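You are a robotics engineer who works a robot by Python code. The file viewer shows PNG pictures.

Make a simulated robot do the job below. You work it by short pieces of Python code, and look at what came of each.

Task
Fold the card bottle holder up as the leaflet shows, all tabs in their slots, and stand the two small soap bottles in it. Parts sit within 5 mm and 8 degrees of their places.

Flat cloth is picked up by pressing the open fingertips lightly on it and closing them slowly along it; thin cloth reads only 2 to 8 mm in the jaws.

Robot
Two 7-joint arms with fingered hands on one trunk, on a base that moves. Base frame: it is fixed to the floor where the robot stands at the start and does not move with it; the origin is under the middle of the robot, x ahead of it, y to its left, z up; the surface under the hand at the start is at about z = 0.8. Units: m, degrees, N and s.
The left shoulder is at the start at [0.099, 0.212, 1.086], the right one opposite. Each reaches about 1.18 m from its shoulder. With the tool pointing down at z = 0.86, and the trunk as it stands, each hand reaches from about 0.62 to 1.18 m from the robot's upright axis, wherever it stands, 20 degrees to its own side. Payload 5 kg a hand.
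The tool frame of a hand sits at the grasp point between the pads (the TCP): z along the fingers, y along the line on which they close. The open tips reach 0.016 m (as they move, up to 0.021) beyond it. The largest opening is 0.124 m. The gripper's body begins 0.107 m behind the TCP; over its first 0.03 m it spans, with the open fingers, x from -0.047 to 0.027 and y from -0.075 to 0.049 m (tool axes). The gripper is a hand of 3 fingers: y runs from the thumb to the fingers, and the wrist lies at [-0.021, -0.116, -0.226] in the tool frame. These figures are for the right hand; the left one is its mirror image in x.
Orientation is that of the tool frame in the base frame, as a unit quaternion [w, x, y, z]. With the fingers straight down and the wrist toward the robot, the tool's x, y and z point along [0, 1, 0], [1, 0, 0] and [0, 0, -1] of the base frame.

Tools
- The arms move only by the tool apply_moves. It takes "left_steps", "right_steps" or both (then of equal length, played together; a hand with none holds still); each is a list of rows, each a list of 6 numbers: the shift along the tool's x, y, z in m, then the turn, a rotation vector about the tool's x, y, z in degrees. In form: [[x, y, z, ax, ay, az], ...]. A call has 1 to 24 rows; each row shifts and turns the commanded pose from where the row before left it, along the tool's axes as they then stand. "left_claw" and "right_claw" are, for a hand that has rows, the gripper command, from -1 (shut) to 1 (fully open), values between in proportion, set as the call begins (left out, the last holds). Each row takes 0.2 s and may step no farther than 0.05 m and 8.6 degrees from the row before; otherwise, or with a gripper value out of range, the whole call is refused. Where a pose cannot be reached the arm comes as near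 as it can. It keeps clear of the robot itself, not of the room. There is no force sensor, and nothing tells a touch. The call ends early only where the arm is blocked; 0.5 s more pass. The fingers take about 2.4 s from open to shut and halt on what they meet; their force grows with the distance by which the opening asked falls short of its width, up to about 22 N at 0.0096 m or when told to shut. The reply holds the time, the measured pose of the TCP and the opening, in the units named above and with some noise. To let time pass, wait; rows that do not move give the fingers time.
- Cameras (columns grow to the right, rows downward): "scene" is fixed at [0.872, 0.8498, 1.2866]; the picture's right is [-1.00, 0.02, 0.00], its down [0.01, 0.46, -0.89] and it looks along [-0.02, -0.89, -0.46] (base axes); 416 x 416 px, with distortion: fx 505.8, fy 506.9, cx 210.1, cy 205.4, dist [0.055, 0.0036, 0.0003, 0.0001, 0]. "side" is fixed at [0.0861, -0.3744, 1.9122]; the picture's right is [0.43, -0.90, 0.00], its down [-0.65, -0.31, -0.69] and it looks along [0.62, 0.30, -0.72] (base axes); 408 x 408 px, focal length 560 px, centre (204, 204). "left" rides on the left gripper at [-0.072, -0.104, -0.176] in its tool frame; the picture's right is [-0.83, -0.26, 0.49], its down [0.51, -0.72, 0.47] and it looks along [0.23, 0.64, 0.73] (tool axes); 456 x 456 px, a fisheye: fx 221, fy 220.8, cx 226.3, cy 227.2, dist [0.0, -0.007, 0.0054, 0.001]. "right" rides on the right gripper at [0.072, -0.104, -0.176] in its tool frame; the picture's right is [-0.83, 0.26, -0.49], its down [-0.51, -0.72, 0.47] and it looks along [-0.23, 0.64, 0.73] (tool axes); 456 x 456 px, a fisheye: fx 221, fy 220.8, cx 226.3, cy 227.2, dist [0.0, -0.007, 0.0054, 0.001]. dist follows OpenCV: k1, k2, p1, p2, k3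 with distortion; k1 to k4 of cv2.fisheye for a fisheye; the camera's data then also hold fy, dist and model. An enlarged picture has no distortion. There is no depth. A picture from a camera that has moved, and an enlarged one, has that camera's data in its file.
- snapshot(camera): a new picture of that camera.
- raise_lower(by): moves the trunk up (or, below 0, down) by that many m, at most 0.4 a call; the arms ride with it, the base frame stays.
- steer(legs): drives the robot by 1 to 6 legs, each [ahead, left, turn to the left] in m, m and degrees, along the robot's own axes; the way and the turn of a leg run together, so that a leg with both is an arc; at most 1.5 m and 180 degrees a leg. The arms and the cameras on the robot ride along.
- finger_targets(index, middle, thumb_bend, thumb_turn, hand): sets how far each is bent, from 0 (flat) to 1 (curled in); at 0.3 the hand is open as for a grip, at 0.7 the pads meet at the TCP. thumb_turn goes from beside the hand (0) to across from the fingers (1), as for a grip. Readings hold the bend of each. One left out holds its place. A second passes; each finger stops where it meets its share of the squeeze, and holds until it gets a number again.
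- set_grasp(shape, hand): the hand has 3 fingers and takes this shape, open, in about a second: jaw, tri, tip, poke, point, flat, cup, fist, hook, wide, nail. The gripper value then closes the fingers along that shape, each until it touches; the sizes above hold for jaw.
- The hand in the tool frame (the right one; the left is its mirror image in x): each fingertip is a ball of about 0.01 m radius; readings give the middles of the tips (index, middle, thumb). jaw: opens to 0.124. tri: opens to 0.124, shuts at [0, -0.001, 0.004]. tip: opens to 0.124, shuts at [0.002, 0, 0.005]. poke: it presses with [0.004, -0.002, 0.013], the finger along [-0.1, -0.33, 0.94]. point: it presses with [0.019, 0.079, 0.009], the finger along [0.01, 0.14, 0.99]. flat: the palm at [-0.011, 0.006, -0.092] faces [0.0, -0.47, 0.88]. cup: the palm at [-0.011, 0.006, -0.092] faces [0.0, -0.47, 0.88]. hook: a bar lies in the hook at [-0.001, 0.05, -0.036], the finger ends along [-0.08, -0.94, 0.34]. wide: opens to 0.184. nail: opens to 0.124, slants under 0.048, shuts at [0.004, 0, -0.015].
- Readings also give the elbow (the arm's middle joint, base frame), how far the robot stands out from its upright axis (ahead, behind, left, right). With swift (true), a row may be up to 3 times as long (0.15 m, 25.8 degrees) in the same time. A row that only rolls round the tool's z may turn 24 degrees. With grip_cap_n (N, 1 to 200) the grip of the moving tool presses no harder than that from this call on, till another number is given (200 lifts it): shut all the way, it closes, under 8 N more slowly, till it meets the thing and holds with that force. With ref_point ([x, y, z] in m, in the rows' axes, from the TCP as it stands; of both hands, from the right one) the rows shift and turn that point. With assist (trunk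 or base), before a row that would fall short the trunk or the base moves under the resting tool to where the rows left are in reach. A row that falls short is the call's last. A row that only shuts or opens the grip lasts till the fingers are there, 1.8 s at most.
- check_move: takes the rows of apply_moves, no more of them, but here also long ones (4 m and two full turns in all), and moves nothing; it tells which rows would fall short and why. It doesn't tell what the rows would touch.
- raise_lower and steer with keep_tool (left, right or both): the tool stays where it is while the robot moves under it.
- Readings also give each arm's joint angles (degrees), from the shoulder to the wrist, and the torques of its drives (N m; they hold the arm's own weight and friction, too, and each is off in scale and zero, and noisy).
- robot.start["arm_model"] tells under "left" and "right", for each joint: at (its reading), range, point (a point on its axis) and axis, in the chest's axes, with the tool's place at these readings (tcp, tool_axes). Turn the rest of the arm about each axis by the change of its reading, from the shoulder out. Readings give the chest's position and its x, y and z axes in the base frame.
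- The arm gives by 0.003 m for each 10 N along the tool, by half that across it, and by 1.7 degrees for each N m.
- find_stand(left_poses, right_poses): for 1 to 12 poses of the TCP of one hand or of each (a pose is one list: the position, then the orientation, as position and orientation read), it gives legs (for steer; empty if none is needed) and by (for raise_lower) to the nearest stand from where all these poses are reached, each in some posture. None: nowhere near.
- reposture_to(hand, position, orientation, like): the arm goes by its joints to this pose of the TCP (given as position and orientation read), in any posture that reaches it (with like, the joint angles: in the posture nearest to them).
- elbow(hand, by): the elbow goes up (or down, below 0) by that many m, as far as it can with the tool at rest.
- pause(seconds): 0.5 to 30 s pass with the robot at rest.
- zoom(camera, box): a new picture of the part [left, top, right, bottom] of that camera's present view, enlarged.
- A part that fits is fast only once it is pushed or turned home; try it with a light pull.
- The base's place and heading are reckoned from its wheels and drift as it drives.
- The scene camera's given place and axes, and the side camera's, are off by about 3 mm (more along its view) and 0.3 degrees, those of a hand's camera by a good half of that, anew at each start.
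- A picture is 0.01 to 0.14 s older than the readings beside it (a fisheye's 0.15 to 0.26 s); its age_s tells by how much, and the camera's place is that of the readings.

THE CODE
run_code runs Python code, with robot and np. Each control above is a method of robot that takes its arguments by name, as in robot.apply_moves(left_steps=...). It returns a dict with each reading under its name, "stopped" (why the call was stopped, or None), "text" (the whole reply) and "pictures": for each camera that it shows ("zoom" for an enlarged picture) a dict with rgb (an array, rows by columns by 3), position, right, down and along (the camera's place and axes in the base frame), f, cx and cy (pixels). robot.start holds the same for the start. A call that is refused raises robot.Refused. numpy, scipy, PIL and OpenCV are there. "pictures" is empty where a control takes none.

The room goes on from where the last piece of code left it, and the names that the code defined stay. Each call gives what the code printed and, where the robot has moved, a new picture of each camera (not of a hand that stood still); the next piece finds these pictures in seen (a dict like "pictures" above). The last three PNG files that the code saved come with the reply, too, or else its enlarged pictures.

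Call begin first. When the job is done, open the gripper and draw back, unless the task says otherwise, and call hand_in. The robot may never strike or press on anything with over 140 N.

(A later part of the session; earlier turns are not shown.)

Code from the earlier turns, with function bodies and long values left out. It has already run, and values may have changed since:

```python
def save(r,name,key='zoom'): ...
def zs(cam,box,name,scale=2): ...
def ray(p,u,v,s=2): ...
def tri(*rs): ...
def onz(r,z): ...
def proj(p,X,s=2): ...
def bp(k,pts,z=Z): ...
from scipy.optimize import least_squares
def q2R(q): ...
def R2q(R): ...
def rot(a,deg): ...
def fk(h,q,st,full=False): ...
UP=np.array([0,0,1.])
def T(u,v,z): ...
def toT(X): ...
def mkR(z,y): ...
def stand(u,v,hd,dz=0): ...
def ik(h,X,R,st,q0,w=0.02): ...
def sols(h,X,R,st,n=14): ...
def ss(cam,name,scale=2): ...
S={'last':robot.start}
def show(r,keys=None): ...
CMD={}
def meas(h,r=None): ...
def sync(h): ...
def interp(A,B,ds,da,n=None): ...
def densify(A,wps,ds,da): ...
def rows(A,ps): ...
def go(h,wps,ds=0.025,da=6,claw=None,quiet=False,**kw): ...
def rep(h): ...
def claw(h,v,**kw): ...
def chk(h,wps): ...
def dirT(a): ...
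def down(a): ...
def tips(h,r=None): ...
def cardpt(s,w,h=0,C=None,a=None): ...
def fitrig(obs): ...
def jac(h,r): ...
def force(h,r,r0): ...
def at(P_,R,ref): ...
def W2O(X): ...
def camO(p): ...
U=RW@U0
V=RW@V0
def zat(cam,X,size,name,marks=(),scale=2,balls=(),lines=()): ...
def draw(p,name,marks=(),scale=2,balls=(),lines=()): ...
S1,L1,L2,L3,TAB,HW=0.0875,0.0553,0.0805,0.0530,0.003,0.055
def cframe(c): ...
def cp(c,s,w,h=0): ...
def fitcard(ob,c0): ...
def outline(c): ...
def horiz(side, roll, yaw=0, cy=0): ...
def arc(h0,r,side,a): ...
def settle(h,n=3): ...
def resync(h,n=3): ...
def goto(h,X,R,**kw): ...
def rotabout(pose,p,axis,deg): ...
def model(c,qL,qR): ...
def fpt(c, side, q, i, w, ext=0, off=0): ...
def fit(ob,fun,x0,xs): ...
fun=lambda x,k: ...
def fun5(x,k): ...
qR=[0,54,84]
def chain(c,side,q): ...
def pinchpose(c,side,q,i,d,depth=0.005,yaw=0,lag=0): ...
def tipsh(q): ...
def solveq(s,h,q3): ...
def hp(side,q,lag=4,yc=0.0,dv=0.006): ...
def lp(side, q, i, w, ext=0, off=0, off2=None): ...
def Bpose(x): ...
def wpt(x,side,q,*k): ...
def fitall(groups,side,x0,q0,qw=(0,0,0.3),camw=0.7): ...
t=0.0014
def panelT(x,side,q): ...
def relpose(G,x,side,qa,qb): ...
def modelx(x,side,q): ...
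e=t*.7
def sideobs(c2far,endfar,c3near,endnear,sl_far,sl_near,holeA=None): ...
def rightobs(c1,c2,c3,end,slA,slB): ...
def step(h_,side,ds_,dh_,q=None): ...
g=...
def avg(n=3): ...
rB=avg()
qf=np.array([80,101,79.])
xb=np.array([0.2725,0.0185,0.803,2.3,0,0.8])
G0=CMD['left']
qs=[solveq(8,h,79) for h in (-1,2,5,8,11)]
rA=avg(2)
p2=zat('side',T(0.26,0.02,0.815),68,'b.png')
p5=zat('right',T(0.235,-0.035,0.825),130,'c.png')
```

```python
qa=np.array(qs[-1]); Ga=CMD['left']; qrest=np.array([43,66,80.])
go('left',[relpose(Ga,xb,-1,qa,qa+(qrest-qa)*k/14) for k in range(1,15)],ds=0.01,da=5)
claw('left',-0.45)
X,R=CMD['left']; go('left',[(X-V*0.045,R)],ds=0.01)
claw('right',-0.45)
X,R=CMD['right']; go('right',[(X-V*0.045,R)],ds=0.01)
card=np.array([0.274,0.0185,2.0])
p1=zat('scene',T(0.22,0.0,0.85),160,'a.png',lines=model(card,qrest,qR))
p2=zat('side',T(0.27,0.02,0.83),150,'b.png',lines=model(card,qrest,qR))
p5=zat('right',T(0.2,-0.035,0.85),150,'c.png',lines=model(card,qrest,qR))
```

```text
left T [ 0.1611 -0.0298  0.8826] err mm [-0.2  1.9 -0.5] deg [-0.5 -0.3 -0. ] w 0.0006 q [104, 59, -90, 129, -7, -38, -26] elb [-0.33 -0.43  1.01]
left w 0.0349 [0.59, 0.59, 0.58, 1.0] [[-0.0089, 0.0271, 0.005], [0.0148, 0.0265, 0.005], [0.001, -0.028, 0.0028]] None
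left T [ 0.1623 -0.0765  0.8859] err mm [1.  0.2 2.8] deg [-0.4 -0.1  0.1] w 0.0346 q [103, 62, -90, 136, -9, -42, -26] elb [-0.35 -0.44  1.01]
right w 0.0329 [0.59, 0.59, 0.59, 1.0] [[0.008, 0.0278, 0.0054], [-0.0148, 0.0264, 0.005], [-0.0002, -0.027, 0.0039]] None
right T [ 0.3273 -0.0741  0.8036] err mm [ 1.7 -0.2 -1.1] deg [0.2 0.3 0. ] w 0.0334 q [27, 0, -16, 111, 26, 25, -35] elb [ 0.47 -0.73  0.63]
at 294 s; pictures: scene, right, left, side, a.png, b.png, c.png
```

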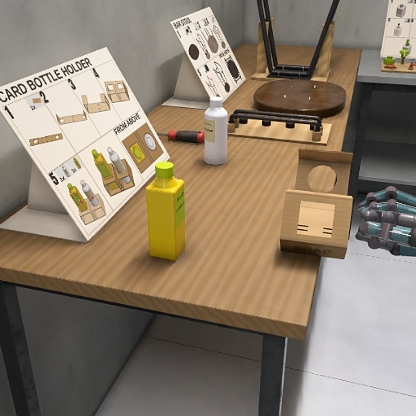

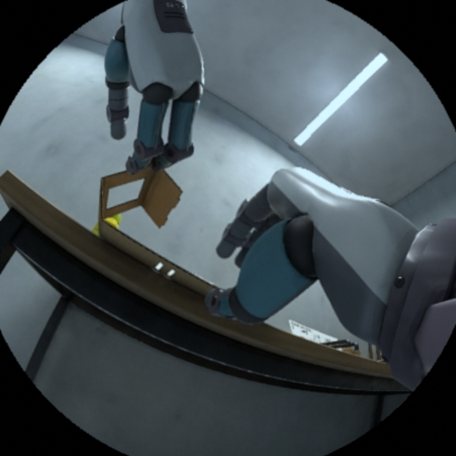

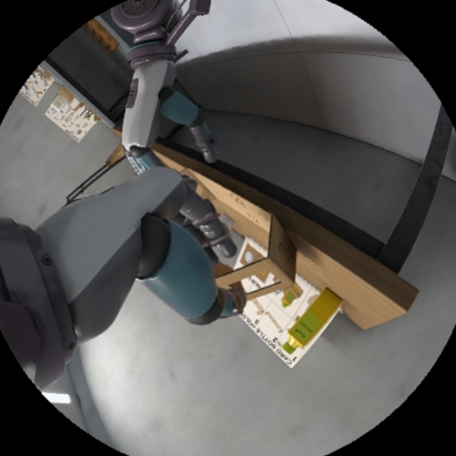

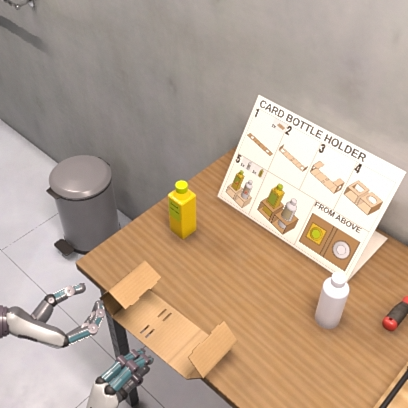

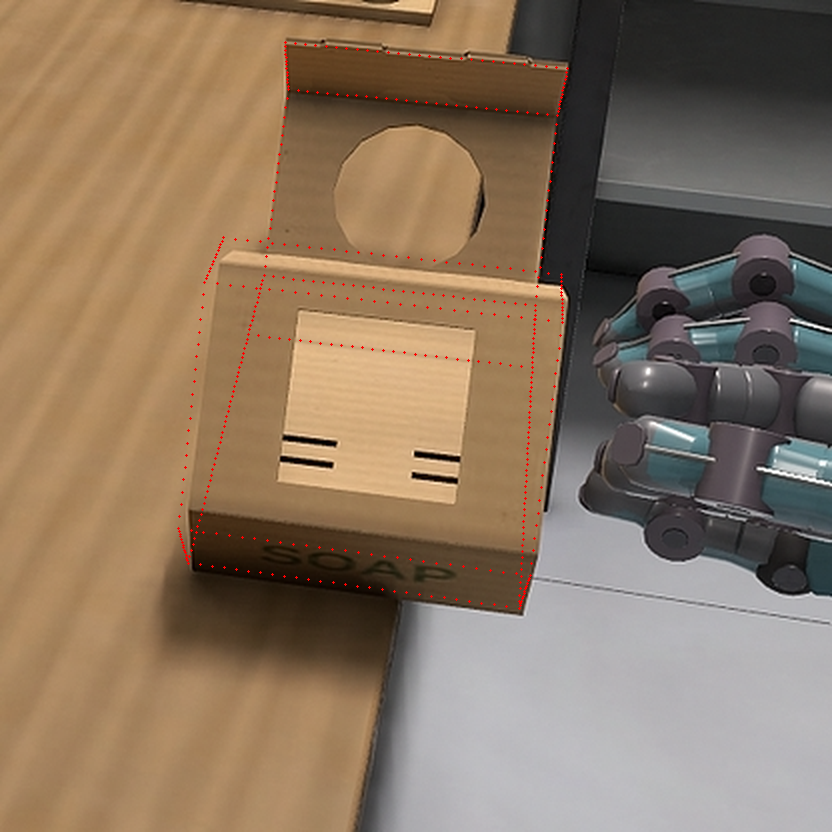

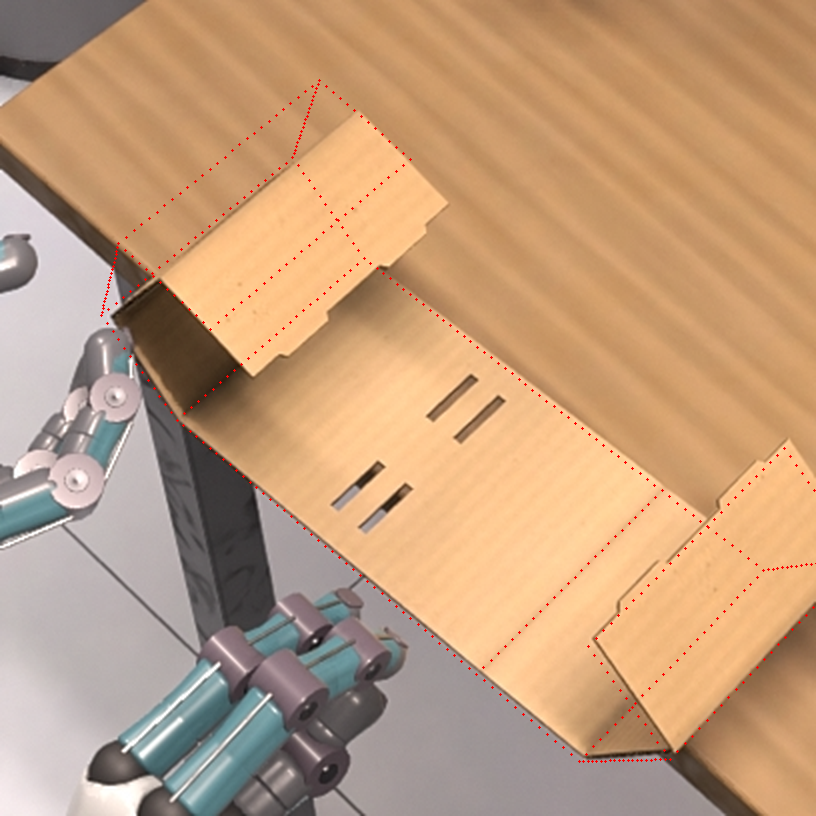

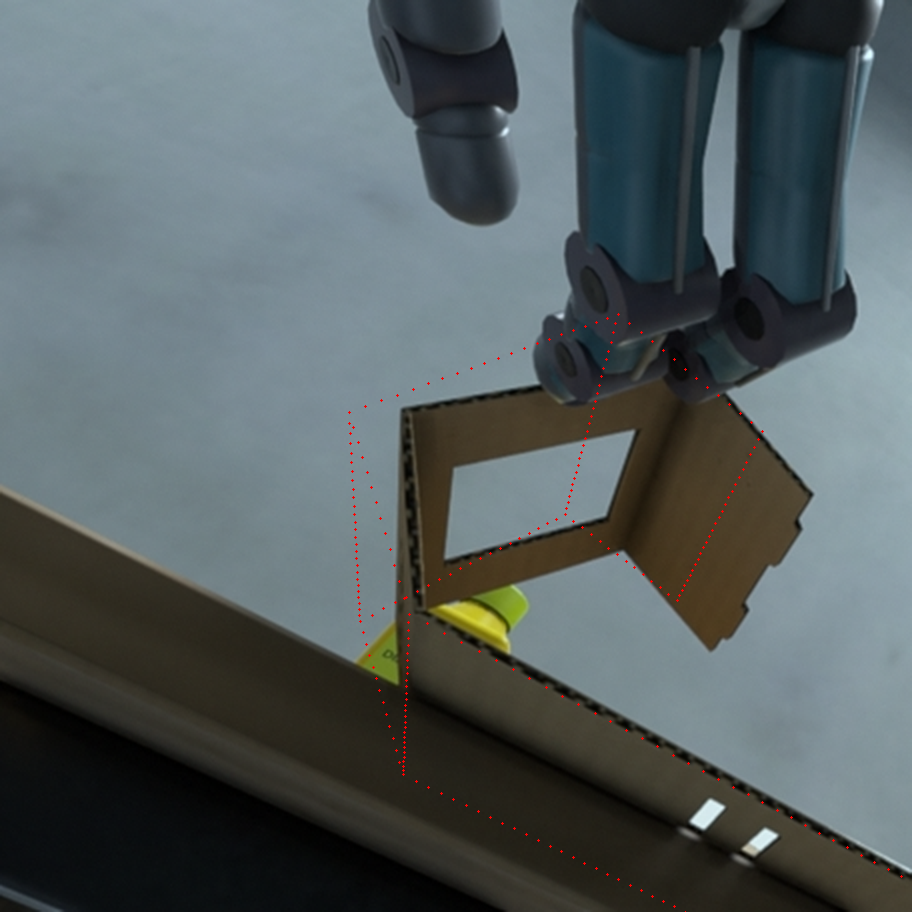

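```python
g=[(p5,[((415,611),(0,-HW,0,e,e)),((401,409),(1,-HW,0,e,e)),((813,493),(3,-HW,0,t)),((623,550),(2,HW,0,-e,-e)),((712,652),(3,HW,0,-t)),((725,808),(-1,-0.0418,0.0058,t)),((779,837),(-1,-0.0418,-0.0102,t))]),
(p2,[((359,112),(2,HW,0,e,e)),((448,204),(3,HW,0,t)),((161,281),(2,-HW,0,e,e)),((254,377),(3,-HW,0,t)),((112,317),(1,-HW,0,e,e)),((183,417),(0,-HW,0,0,0)),((506,401),(-1,0.0418,-0.0102,-t)),((367,533),(-1,-0.0418,-0.0102,-t))]),
(p1,[((192,569),(0,HW,0,e,e)),((522,613),(0,-HW,0,e,e)),((189,510),(1,HW,0,e,e)),((537,550),(1,-HW,0,e,e)),((220,264),(2,HW,0,e,e)),((568,298),(2,-HW,0,e,e))])]
xb,qf=fitall(g,-1,xb,np.array([55,70,80.]),qw=(0,0,0))
```

```text
base [0.2749 0.0189 0.8008] [2.6 0.3 0.5] q [51.  71.5 78.2] tip [27.1 89.3] camoff [ 0.4  0.3 -1.6 -1.2 -0.1  0.2  0.8 -0.2  1.5]
res [0.7 1.  0.7 0.4 0.8 0.3 0.3 0.5 0.9 0.7 0.5 1.5 1.8 0.6 0.5 0.3 0.5 0.6 1.5 2.  0.5]
at 294 s; pictures: none, as the robot has not moved
```

```python
card=np.array([0.2749,0.0189,2.6]); bax=cframe(card)[2]; qL=list(qf)
Gh=(cp(card,0.110,-HW+0.005,-0.0015),rot(U,-1.5)@horiz(1,0,0,card[2]))
goto('right',Gh[0]-bax*0.04,Gh[1]); go('right',[Gh],ds=0.008); claw('right',-1)
def ycen(h):
    r=robot.pause(seconds=0.5); S['last']=r; ft=np.array(r[h+'_fingertips']); return (ft[:2,1].mean()+ft[2,1])/2
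ycr=ycen('right'); print('yc',ycr,meas('right')[0][2])
X,R=CMD['right']; go('right',[(X+UP*(0.8015-ycr-meas('right')[0][2]),R)],ds=0.002)
def endpose(c,side,q,d=0.030,depth=0.005,yc=0.001):
    o,a,b=cframe(c); pts=chain(c,side,q); ang=sum(q); an=np.radians(ang)
    dd=a*side*np.cos(an)+UP*np.sin(an); R=horiz(side,ang-180,0,c[2])
    return (pts[2]+dd*d+b*(-HW+depth)-R[:,1]*yc,R)
Ge=endpose(card,-1,qL); print(toT(Ge[0]))
qpath=[np.array(qL)+(np.array([85,88,92])-np.array(qL))*k/4 for k in range(1,5)]+[[90,90,90]]
chk('left',[(Ge[0]-bax*0.045,Ge[1]),Ge]+[endpose(card,-1,q) for q in qpath])
p1=zat('scene',T(0.22,0.0,0.85),160,'a.png',lines=model(card,qL,qR))
```

```text
right T [ 0.3888 -0.0674  0.8006] err mm [-0.1 -1.3 -0.4] deg [ 0.1  0.1 -0.3] w 0.0334 q [28, 7, -13, 111, 29, 26, -28] elb [ 0.53 -0.72  0.63]
right T [ 0.3886 -0.0269  0.8006] err mm [ 1.6 -0.9 -0.4] deg [ 0.1  0.  -0.4] w 0.0334 q [32, 7, -13, 107, 29, 25, -28] elb [ 0.53 -0.68  0.63]
right w 0.0 [0.7, 0.7, 0.69, 1.0] [[0.0087, 0.0064, 0.0049], [-0.0152, 0.0063, 0.0049], [0.0008, -0.0112, 0.0034]] None
yc -0.002675 0.802
right T [ 0.3898 -0.0258  0.8031] err mm [ 2.8  0.3 -0.1] deg [ 0.1  0.1 -0.3] w 0.0 q [33, 7, -13, 107, 29, 25, -28] elb [ 0.53 -0.68  0.63]
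[ 0.2254 -0.0334  0.9   ]
every row is in reach
left fingertips at the last pose, as now bent (base frame): [[0.606, 0.004, 0.817], [0.606, 0.004, 0.841], [0.619, 0.057, 0.826]]
at 302 s; pictures: scene, right, side, a.png
```

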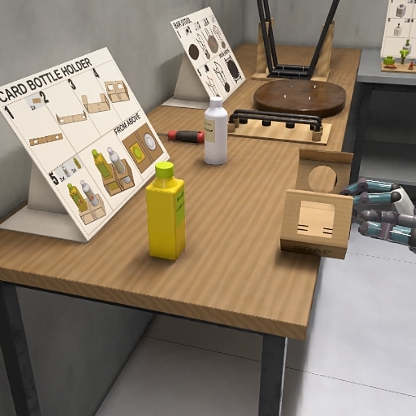

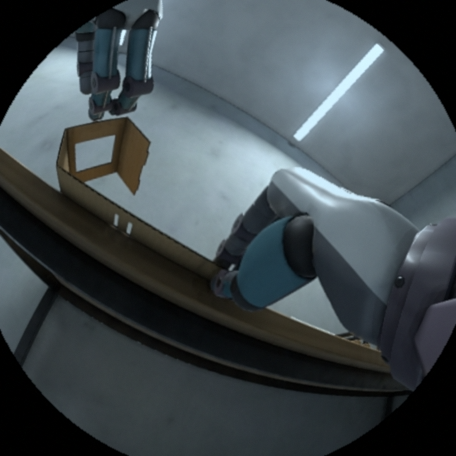

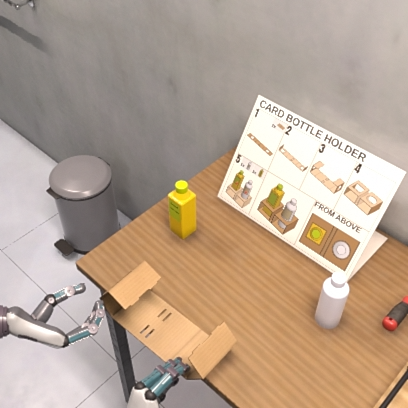

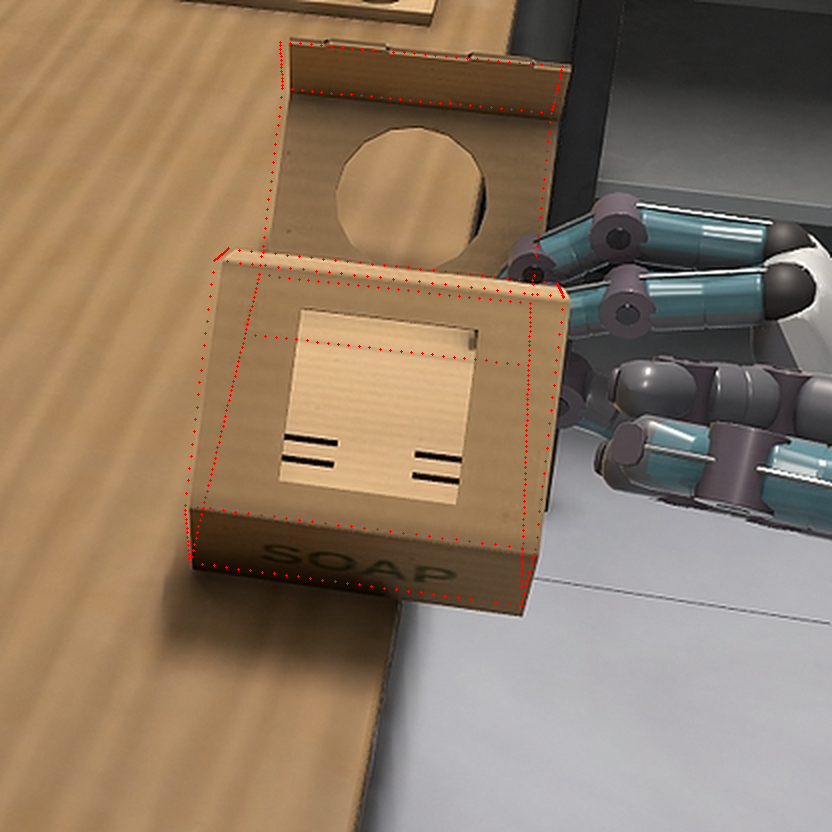

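```python
card=np.array([0.2749,0.0186,2.2]); bax=cframe(card)[2]; Ge=endpose(card,-1,qL)
go('left',[(T(0.19,-0.085,0.89),horiz(-1,65))],da=5); goto('left',Ge[0]-bax*0.045,Ge[1],da=5)
p4=zat('left',Ge[0],170,'a.png',lines=model(card,qL,qR))
go('left',[Ge],ds=0.008)
p5=zat('right',Ge[0]-UP*0.03,130,'c.png',lines=model(card,qL,qR))
p2=zat('side',Ge[0],90,'b.png',lines=model(card,qL,qR))
```

```text
left T [ 0.1896 -0.0829  0.8892] err mm [-0.4  2.1 -0.8] deg [ 0.1 -0.7 -0.1] w 0.0346 q [69, 56, -63, 130, -59, -35, 39] elb [-0.32 -0.51  0.87]
left T [ 0.2268 -0.0783  0.8987] err mm [ 0.   0.1 -1.3] deg [ 0.3 -0.1  0.1] w 0.0346 q [57, 37, -56, 123, -86, -52, 78] elb [-0.21 -0.52  0.75]
left T [ 0.2229 -0.0358  0.8984] err mm [-2.2 -2.5 -1.6] deg [ 0.4 -0.1  0. ] w 0.0346 q [60, 36, -54, 118, -85, -50, 82] elb [-0.2  -0.5   0.75]
at 310 s; pictures: scene, left, side, a.png, c.png, b.png
```

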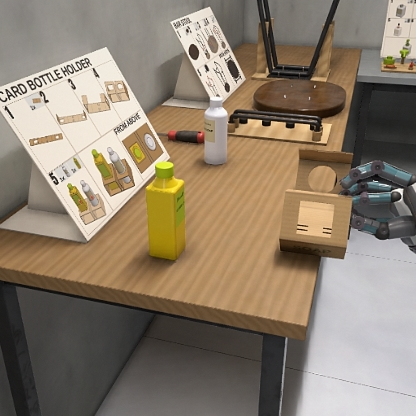

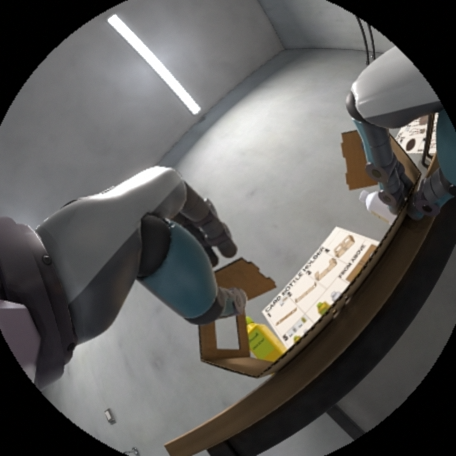

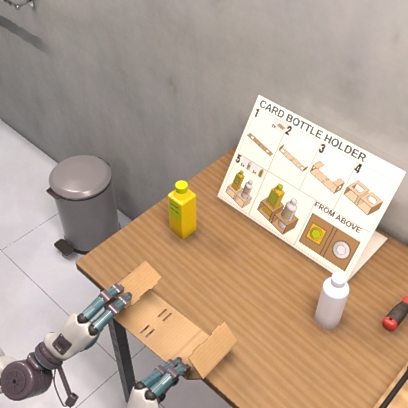

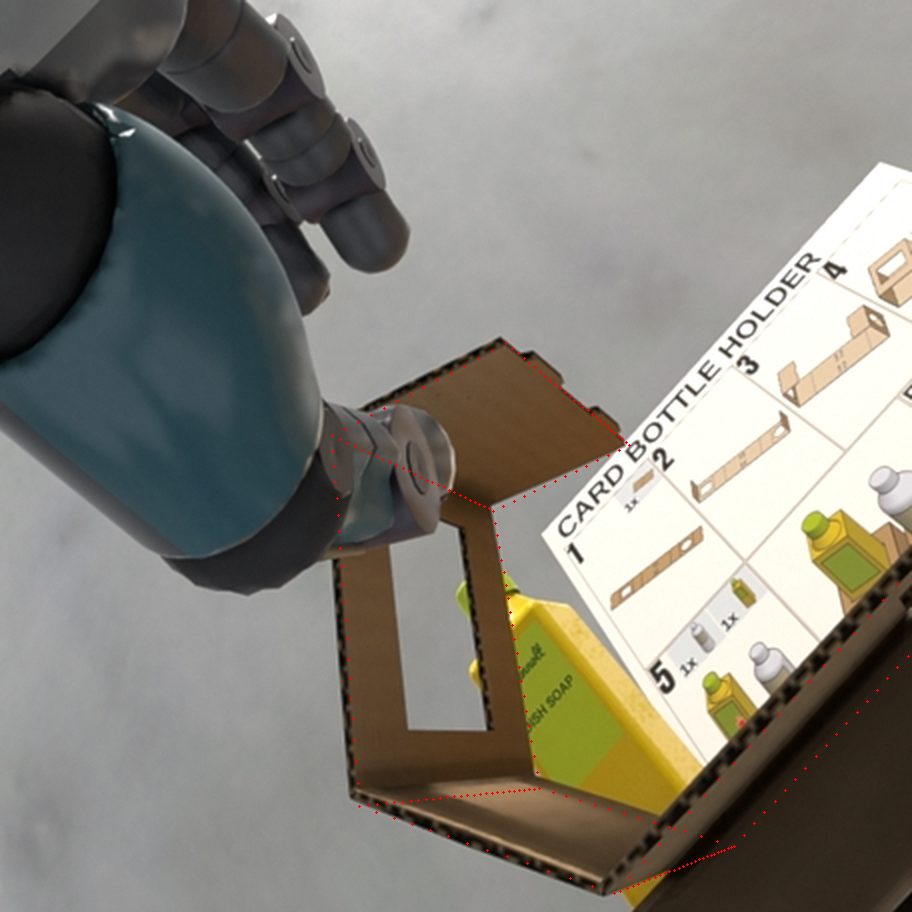

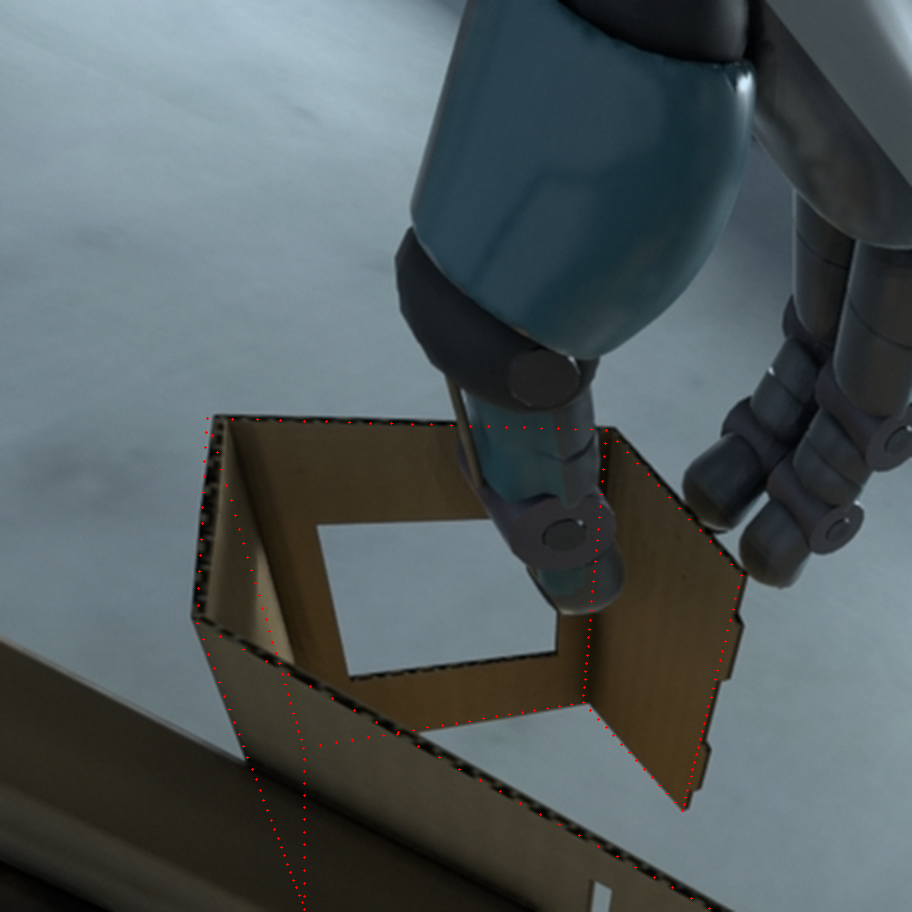

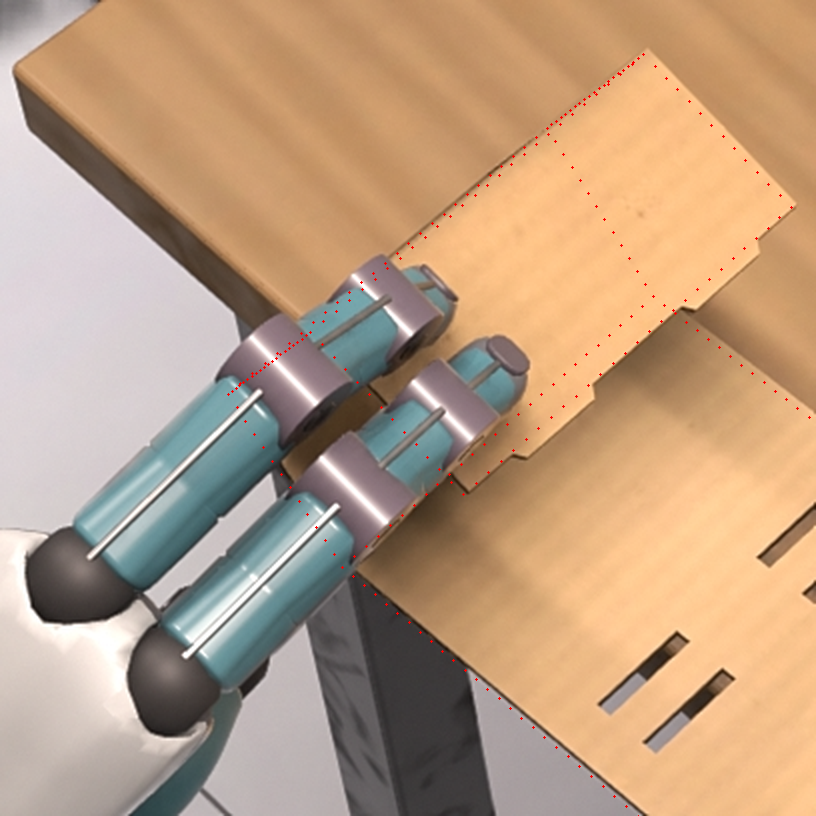

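```python
resync('left',2); Ge=endpose(card,-1,qL,d=0.029,depth=0.006); go('left',[Ge],ds=0.005); claw('left',-1); ycl=ycen('left'); print(ycl); rep('left')
def solvev(s,h,tot=270):
    r=least_squares(lambda x: tipsh([x[0],x[1],tot-x[0]-x[1]])-np.array([s,h]),[88,88]); return np.array([r.x[0],r.x[1],tot-r.x.sum()])
for h in (12,8,4,0,-2.3): print(h,solvev(8,h).round(1))
qt=solvev(9,8); qa=np.array(qL)
go('left',[endpose(card,-1,qa+(qt-qa)*k/16,0.029,0.006,ycl) for k in range(1,17)],ds=0.01,da=5); print(S['last']['left_fingertips'])
p5=zat('right',T(0.235,-0.035,0.825),110,'a.png')
p4=zat('left',T(0.25,-0.035,0.82),150,'c.png')
p2=zat('side',T(0.26,0.02,0.815),68,'b.png')
```

```text
left T [ 0.2246 -0.0299  0.9015] err mm [0.5 2.5 1.1] deg [-0.1  0.2  0.2] w 0.0346 q [60, 35, -54, 117, -86, -50, 82] elb [-0.2  -0.5   0.75]
left w 0.0004 [0.7, 0.7, 0.69, 1.0] [[-0.0067, 0.0057, 0.0051], [0.016, 0.0097, 0.0037], [0.0, -0.0108, 0.003]] None
-0.001925
left T [ 0.2244 -0.0302  0.9014] err mm [0.3 2.2 1. ] deg [-0.1  0.1  0.1] w 0.0001 q [60, 35, -54, 117, -86, -50, 82] elb [-0.2  -0.49  0.75]
12 [ 90.9  78.9 100.2]
8 [90.3 82.4 97.3]
4 [89.8 85.7 94.4]
0 [89.6 88.8 91.6]
-2.3 [89.6 90.5 89.9]
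left T [ 0.2728 -0.0292  0.8378] err mm [3.1 1.4 0.3] deg [ 0.2  0.4 -0.3] w 0.0001 q [86, 45, -80, 122, -34, -41, 2] elb [-0.26 -0.4   0.88]
[[-0.0085, 0.0057, 0.0049], [0.017, 0.0082, 0.0035], [0.0, -0.0108, 0.003]]
at 318 s; pictures: scene, left, side, a.png, c.png, b.png
```

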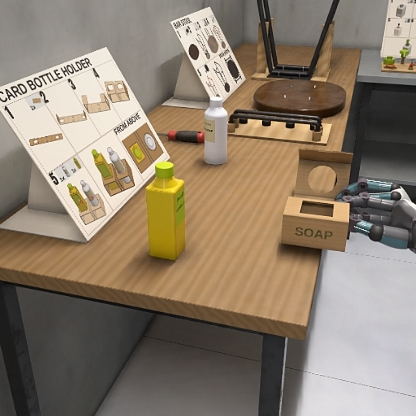

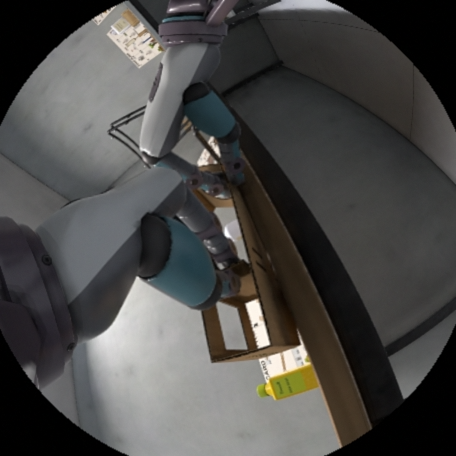

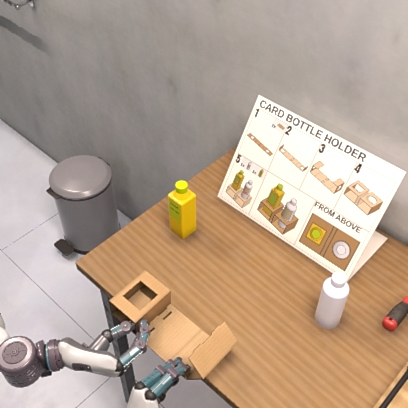

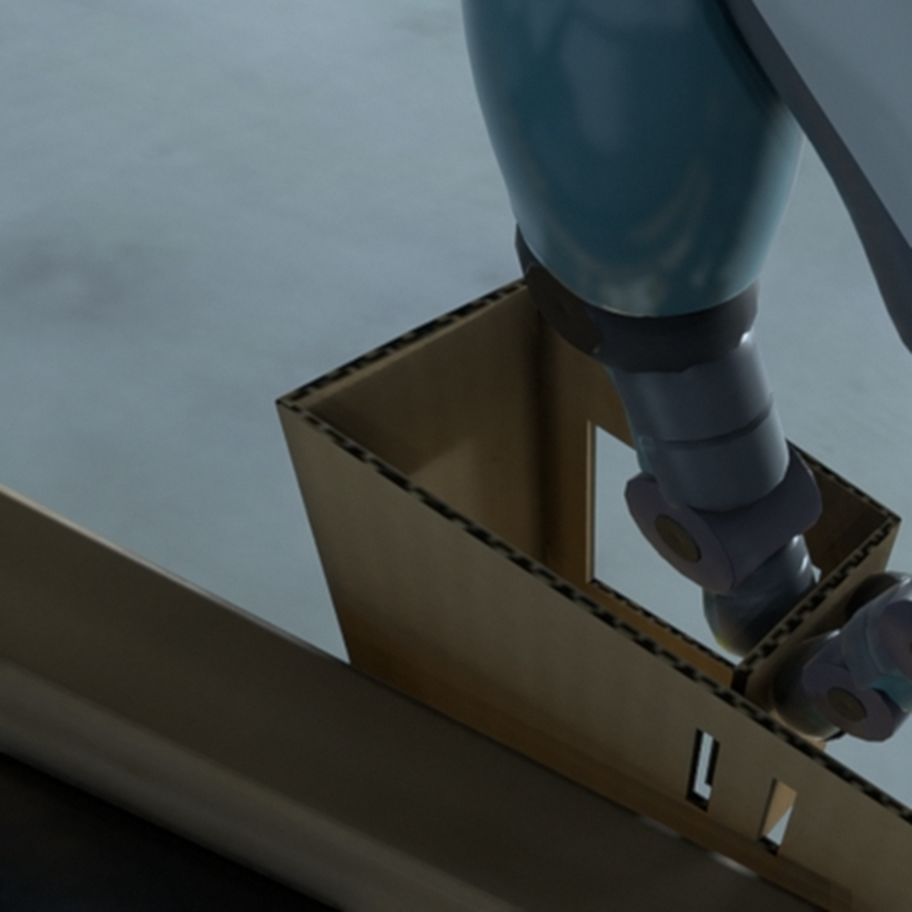

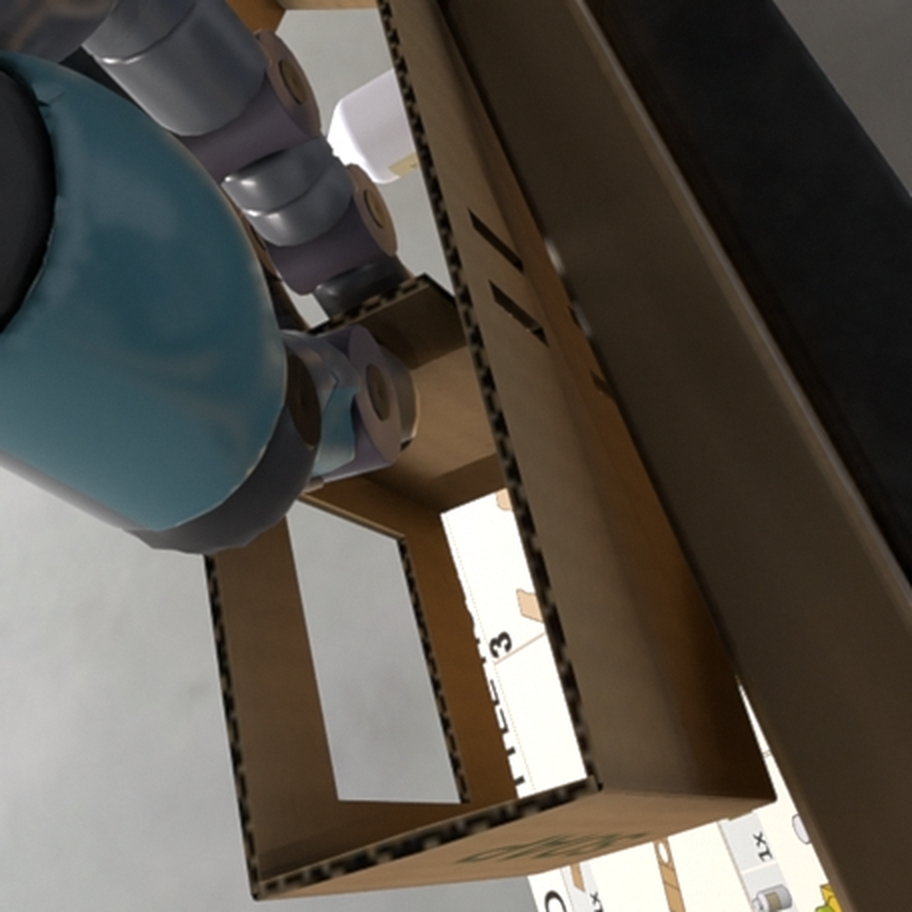

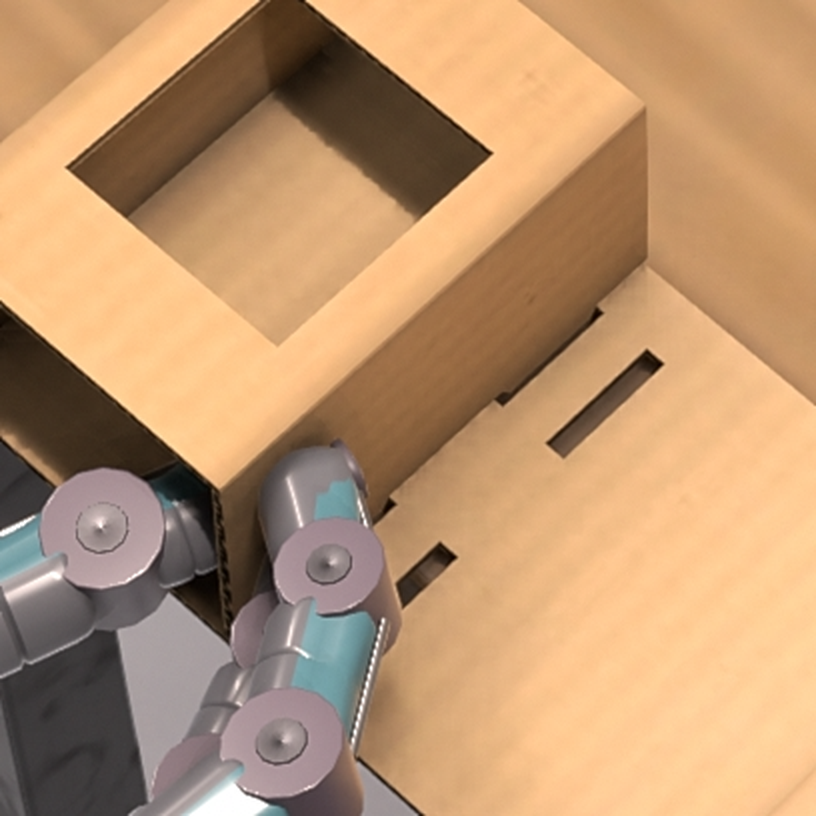

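```python
g=[(p5,[((276,402),(0,-HW,0,e,e)),((901,520),(2,-HW,0,e,e)),((719,738),(-1,-0.0418,0.0058,t)),((797,789),(-1,-0.0418,-0.0102,t)),((697,728),(-1,-0.0418,0.0102,t))]),
(p4,[((599,787),(0,-HW,0,e,e)),((254,899),(1,-HW,0,e,e)),((776,800),(0,HW,0,e,e)),((423,275),(3,-HW,0,t)),((442,514),(2,HW,0,-e,-e)),((471,209),(-1,-0.0418,-0.0102,t)),((497,303),(-1,-0.0418,0.0102,t))]),
(p2,[((645,106),(2,HW,0,e,e)),((647,262),(3,HW,0,t)),((219,491),(2,-HW,0,e,e)),((664,364),(-1,0.0418,-0.0102,-t)),((562,459),(-1,0.014,-0.0102,-t)),((459,557),(-1,-0.014,-0.0102,-t)),((493,153),(2,0.0278,-0.0127,t)),((66,168),(2,-0.0278,-0.0678,t))])]
xb,qf=fitall(g,-1,xb,np.array([90,85,95.]),qw=(0,0,0)); print(qf.sum())
```

```text
base [0.2752 0.0192 0.8085] [2.2 0.2 5.6] q [87.5 90.5 89.6] tip [7.7 0.5] camoff [ 0.3 -0.8 -0.8  0.   0.7  0.7 -0.3  0.1  0. ]
res [0.7 0.8 0.6 0.9 0.2 0.8 0.4 0.3 0.7 0.1 1.1 0.7 0.3 0.7 0.1 0.4 0.4 0.4 0.3 0.3]
267.63359730908246
at 318 s; pictures: none, as the robot has not moved
```

```python
X,R=CMD['left']; go('left',[(X-UP*0.004,R)],ds=0.0007)
p5=zat('right',T(0.235,-0.035,0.825),110,'a.png')
p4=zat('left',T(0.25,-0.035,0.82),150,'c.png')
p2=zat('side',T(0.26,0.02,0.815),68,'b.png')
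```

```text
left T [ 0.2719 -0.028   0.8343] err mm [2.2 2.6 0.8] deg [-0.   0.3  0. ] w 0.0001 q [86, 45, -80, 122, -34, -40, 2] elb [-0.26 -0.4   0.88]
at 319 s; pictures: scene, left, side, a.png, c.png, b.png
```

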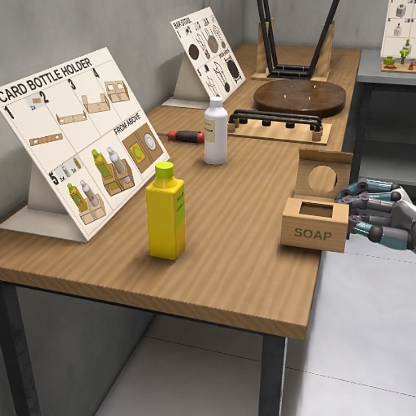

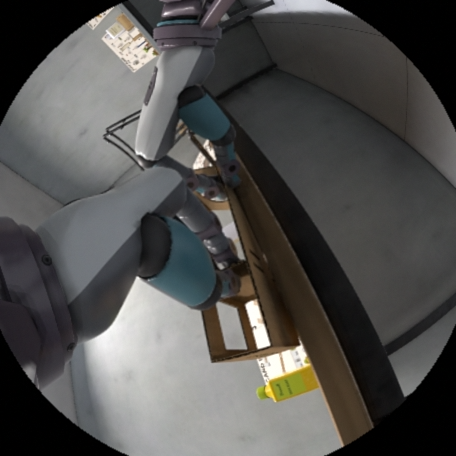

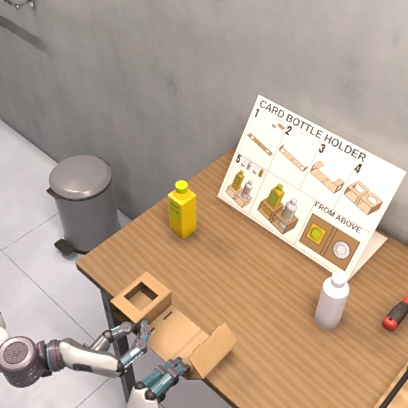

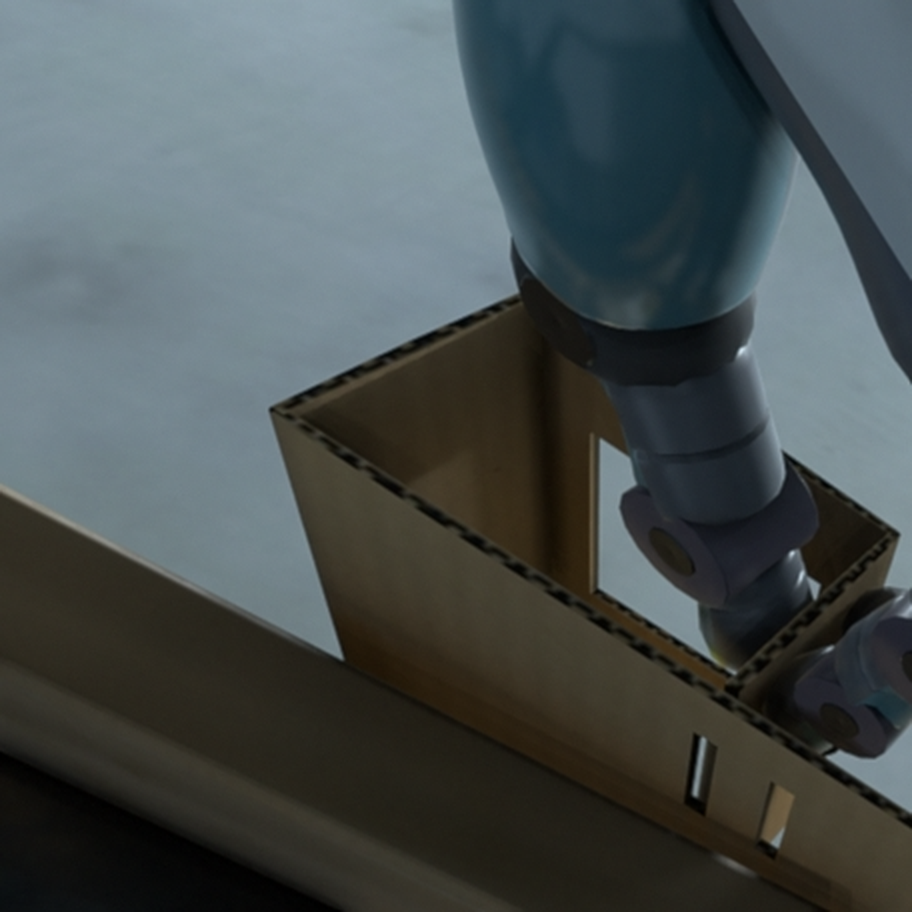

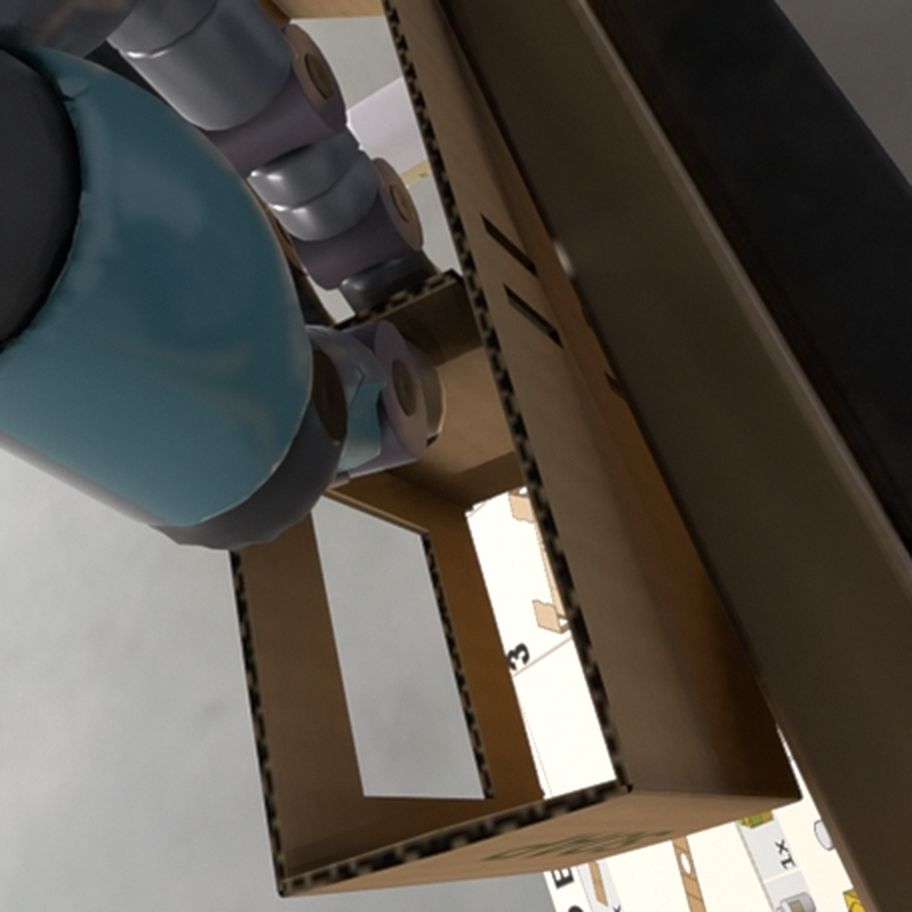

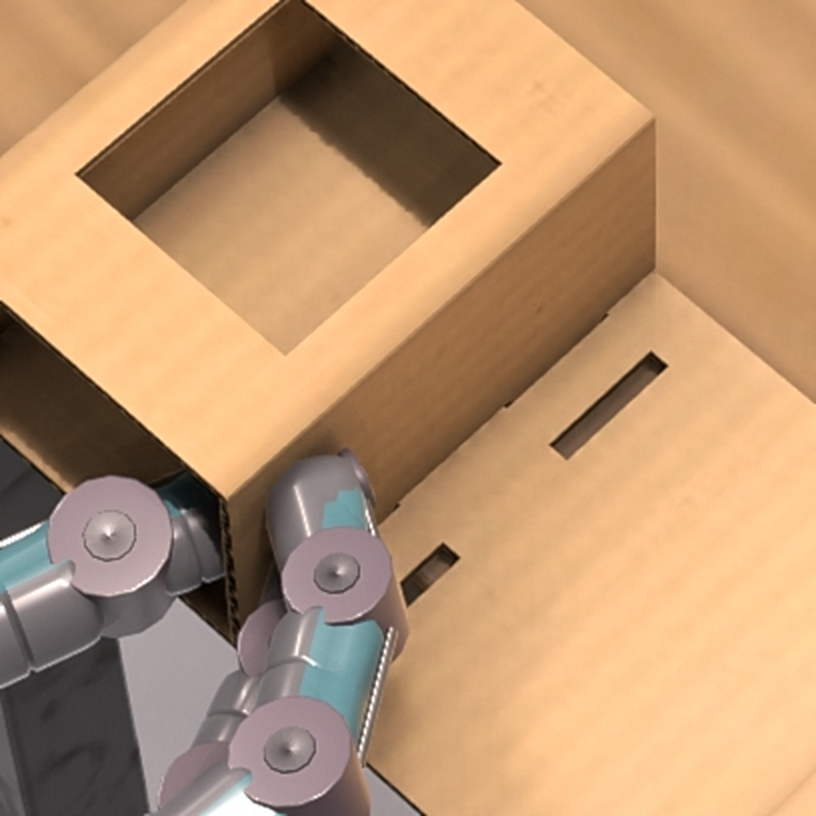

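```python
g=[(p5,[((270,410),(0,-HW,0,e,e)),((900,536),(2,-HW,0,e,e)),((717,745),(-1,-0.0418,0.0058,t)),((794,793),(-1,-0.0418,-0.0102,t)),((694,733),(-1,-0.0418,0.0102,t))]),
(p4,[((632,790),(0,-HW,0,e,e)),((279,896),(1,-HW,0,e,e)),((801,798),(0,HW,0,e,e)),((452,270),(3,-HW,0,t)),((467,510),(2,HW,0,-e,-e)),((482,213),(-1,-0.0418,-0.0102,t)),((510,304),(-1,-0.0418,0.0102,t))]),
(p2,[((655,118),(2,HW,0,e,e)),((657,269),(3,HW,0,t)),((228,499),(2,-HW,0,e,e)),((668,366),(-1,0.0418,-0.0102,-t)),((566,460),(-1,0.014,-0.0102,-t)),((461,558),(-1,-0.014,-0.0102,-t)),((502,163),(2,0.0278,-0.0127,t)),((76,174),(2,-0.0278,-0.0678,t))])]
xb,qf=fitall(g,-1,xb,qf,qw=(0,0,0)); print(qf.sum())
c1R=wpt(xb,1,[0,0,0],0,0); G0=CMD['left']; pitch=xb[5]; print(toT(c1R))
wp=[]
for k in range(1,7):
    X,R=rotabout(G0,c1R,bax,-(pitch-1.0)*k/6); wp.append((X-UP*0.0025*k/6,R))
print(toT(wp[-1][0])-toT(G0[0]))
rB=S['last']; go('left',wp,ds=0.002,da=1); print(force('left',S['last'],rB))
p5=zat('right',T(0.235,-0.035,0.825),110,'a.png')
p4=zat('left',T(0.25,-0.035,0.82),150,'c.png')
p2=zat('side',T(0.26,0.02,0.815),68,'b.png')
```

```text
base [0.2747 0.0204 0.8079] [1.9 0.1 4.6] q [89.7 90.  89.5] tip [ 7.1 -1.8] camoff [ 0.5 -0.1 -0.9 -0.7 -0.4  0.6  0.2  0.6  0.4]
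res [0.2 0.2 0.3 0.5 0.2 0.2 0.4 0.3 0.3 0.5 0.4 0.3 0.3 0.2 0.2 0.1 0.1 0.  0.2 0.2]
269.2249403129056
[0.3622 0.0233 0.8009]
[-0.0018 -0.0001 -0.0084]
left T [ 0.2693 -0.0285  0.8281] err mm [1.4 2.2 3. ] deg [-0.   0.6  0.2] w 0.0001 q [82, 44, -77, 121, -40, -39, 6] elb [-0.25 -0.41  0.86]
[1.9 1.1 1.6]
at 321 s; pictures: scene, left, side, a.png, c.png, b.png
```

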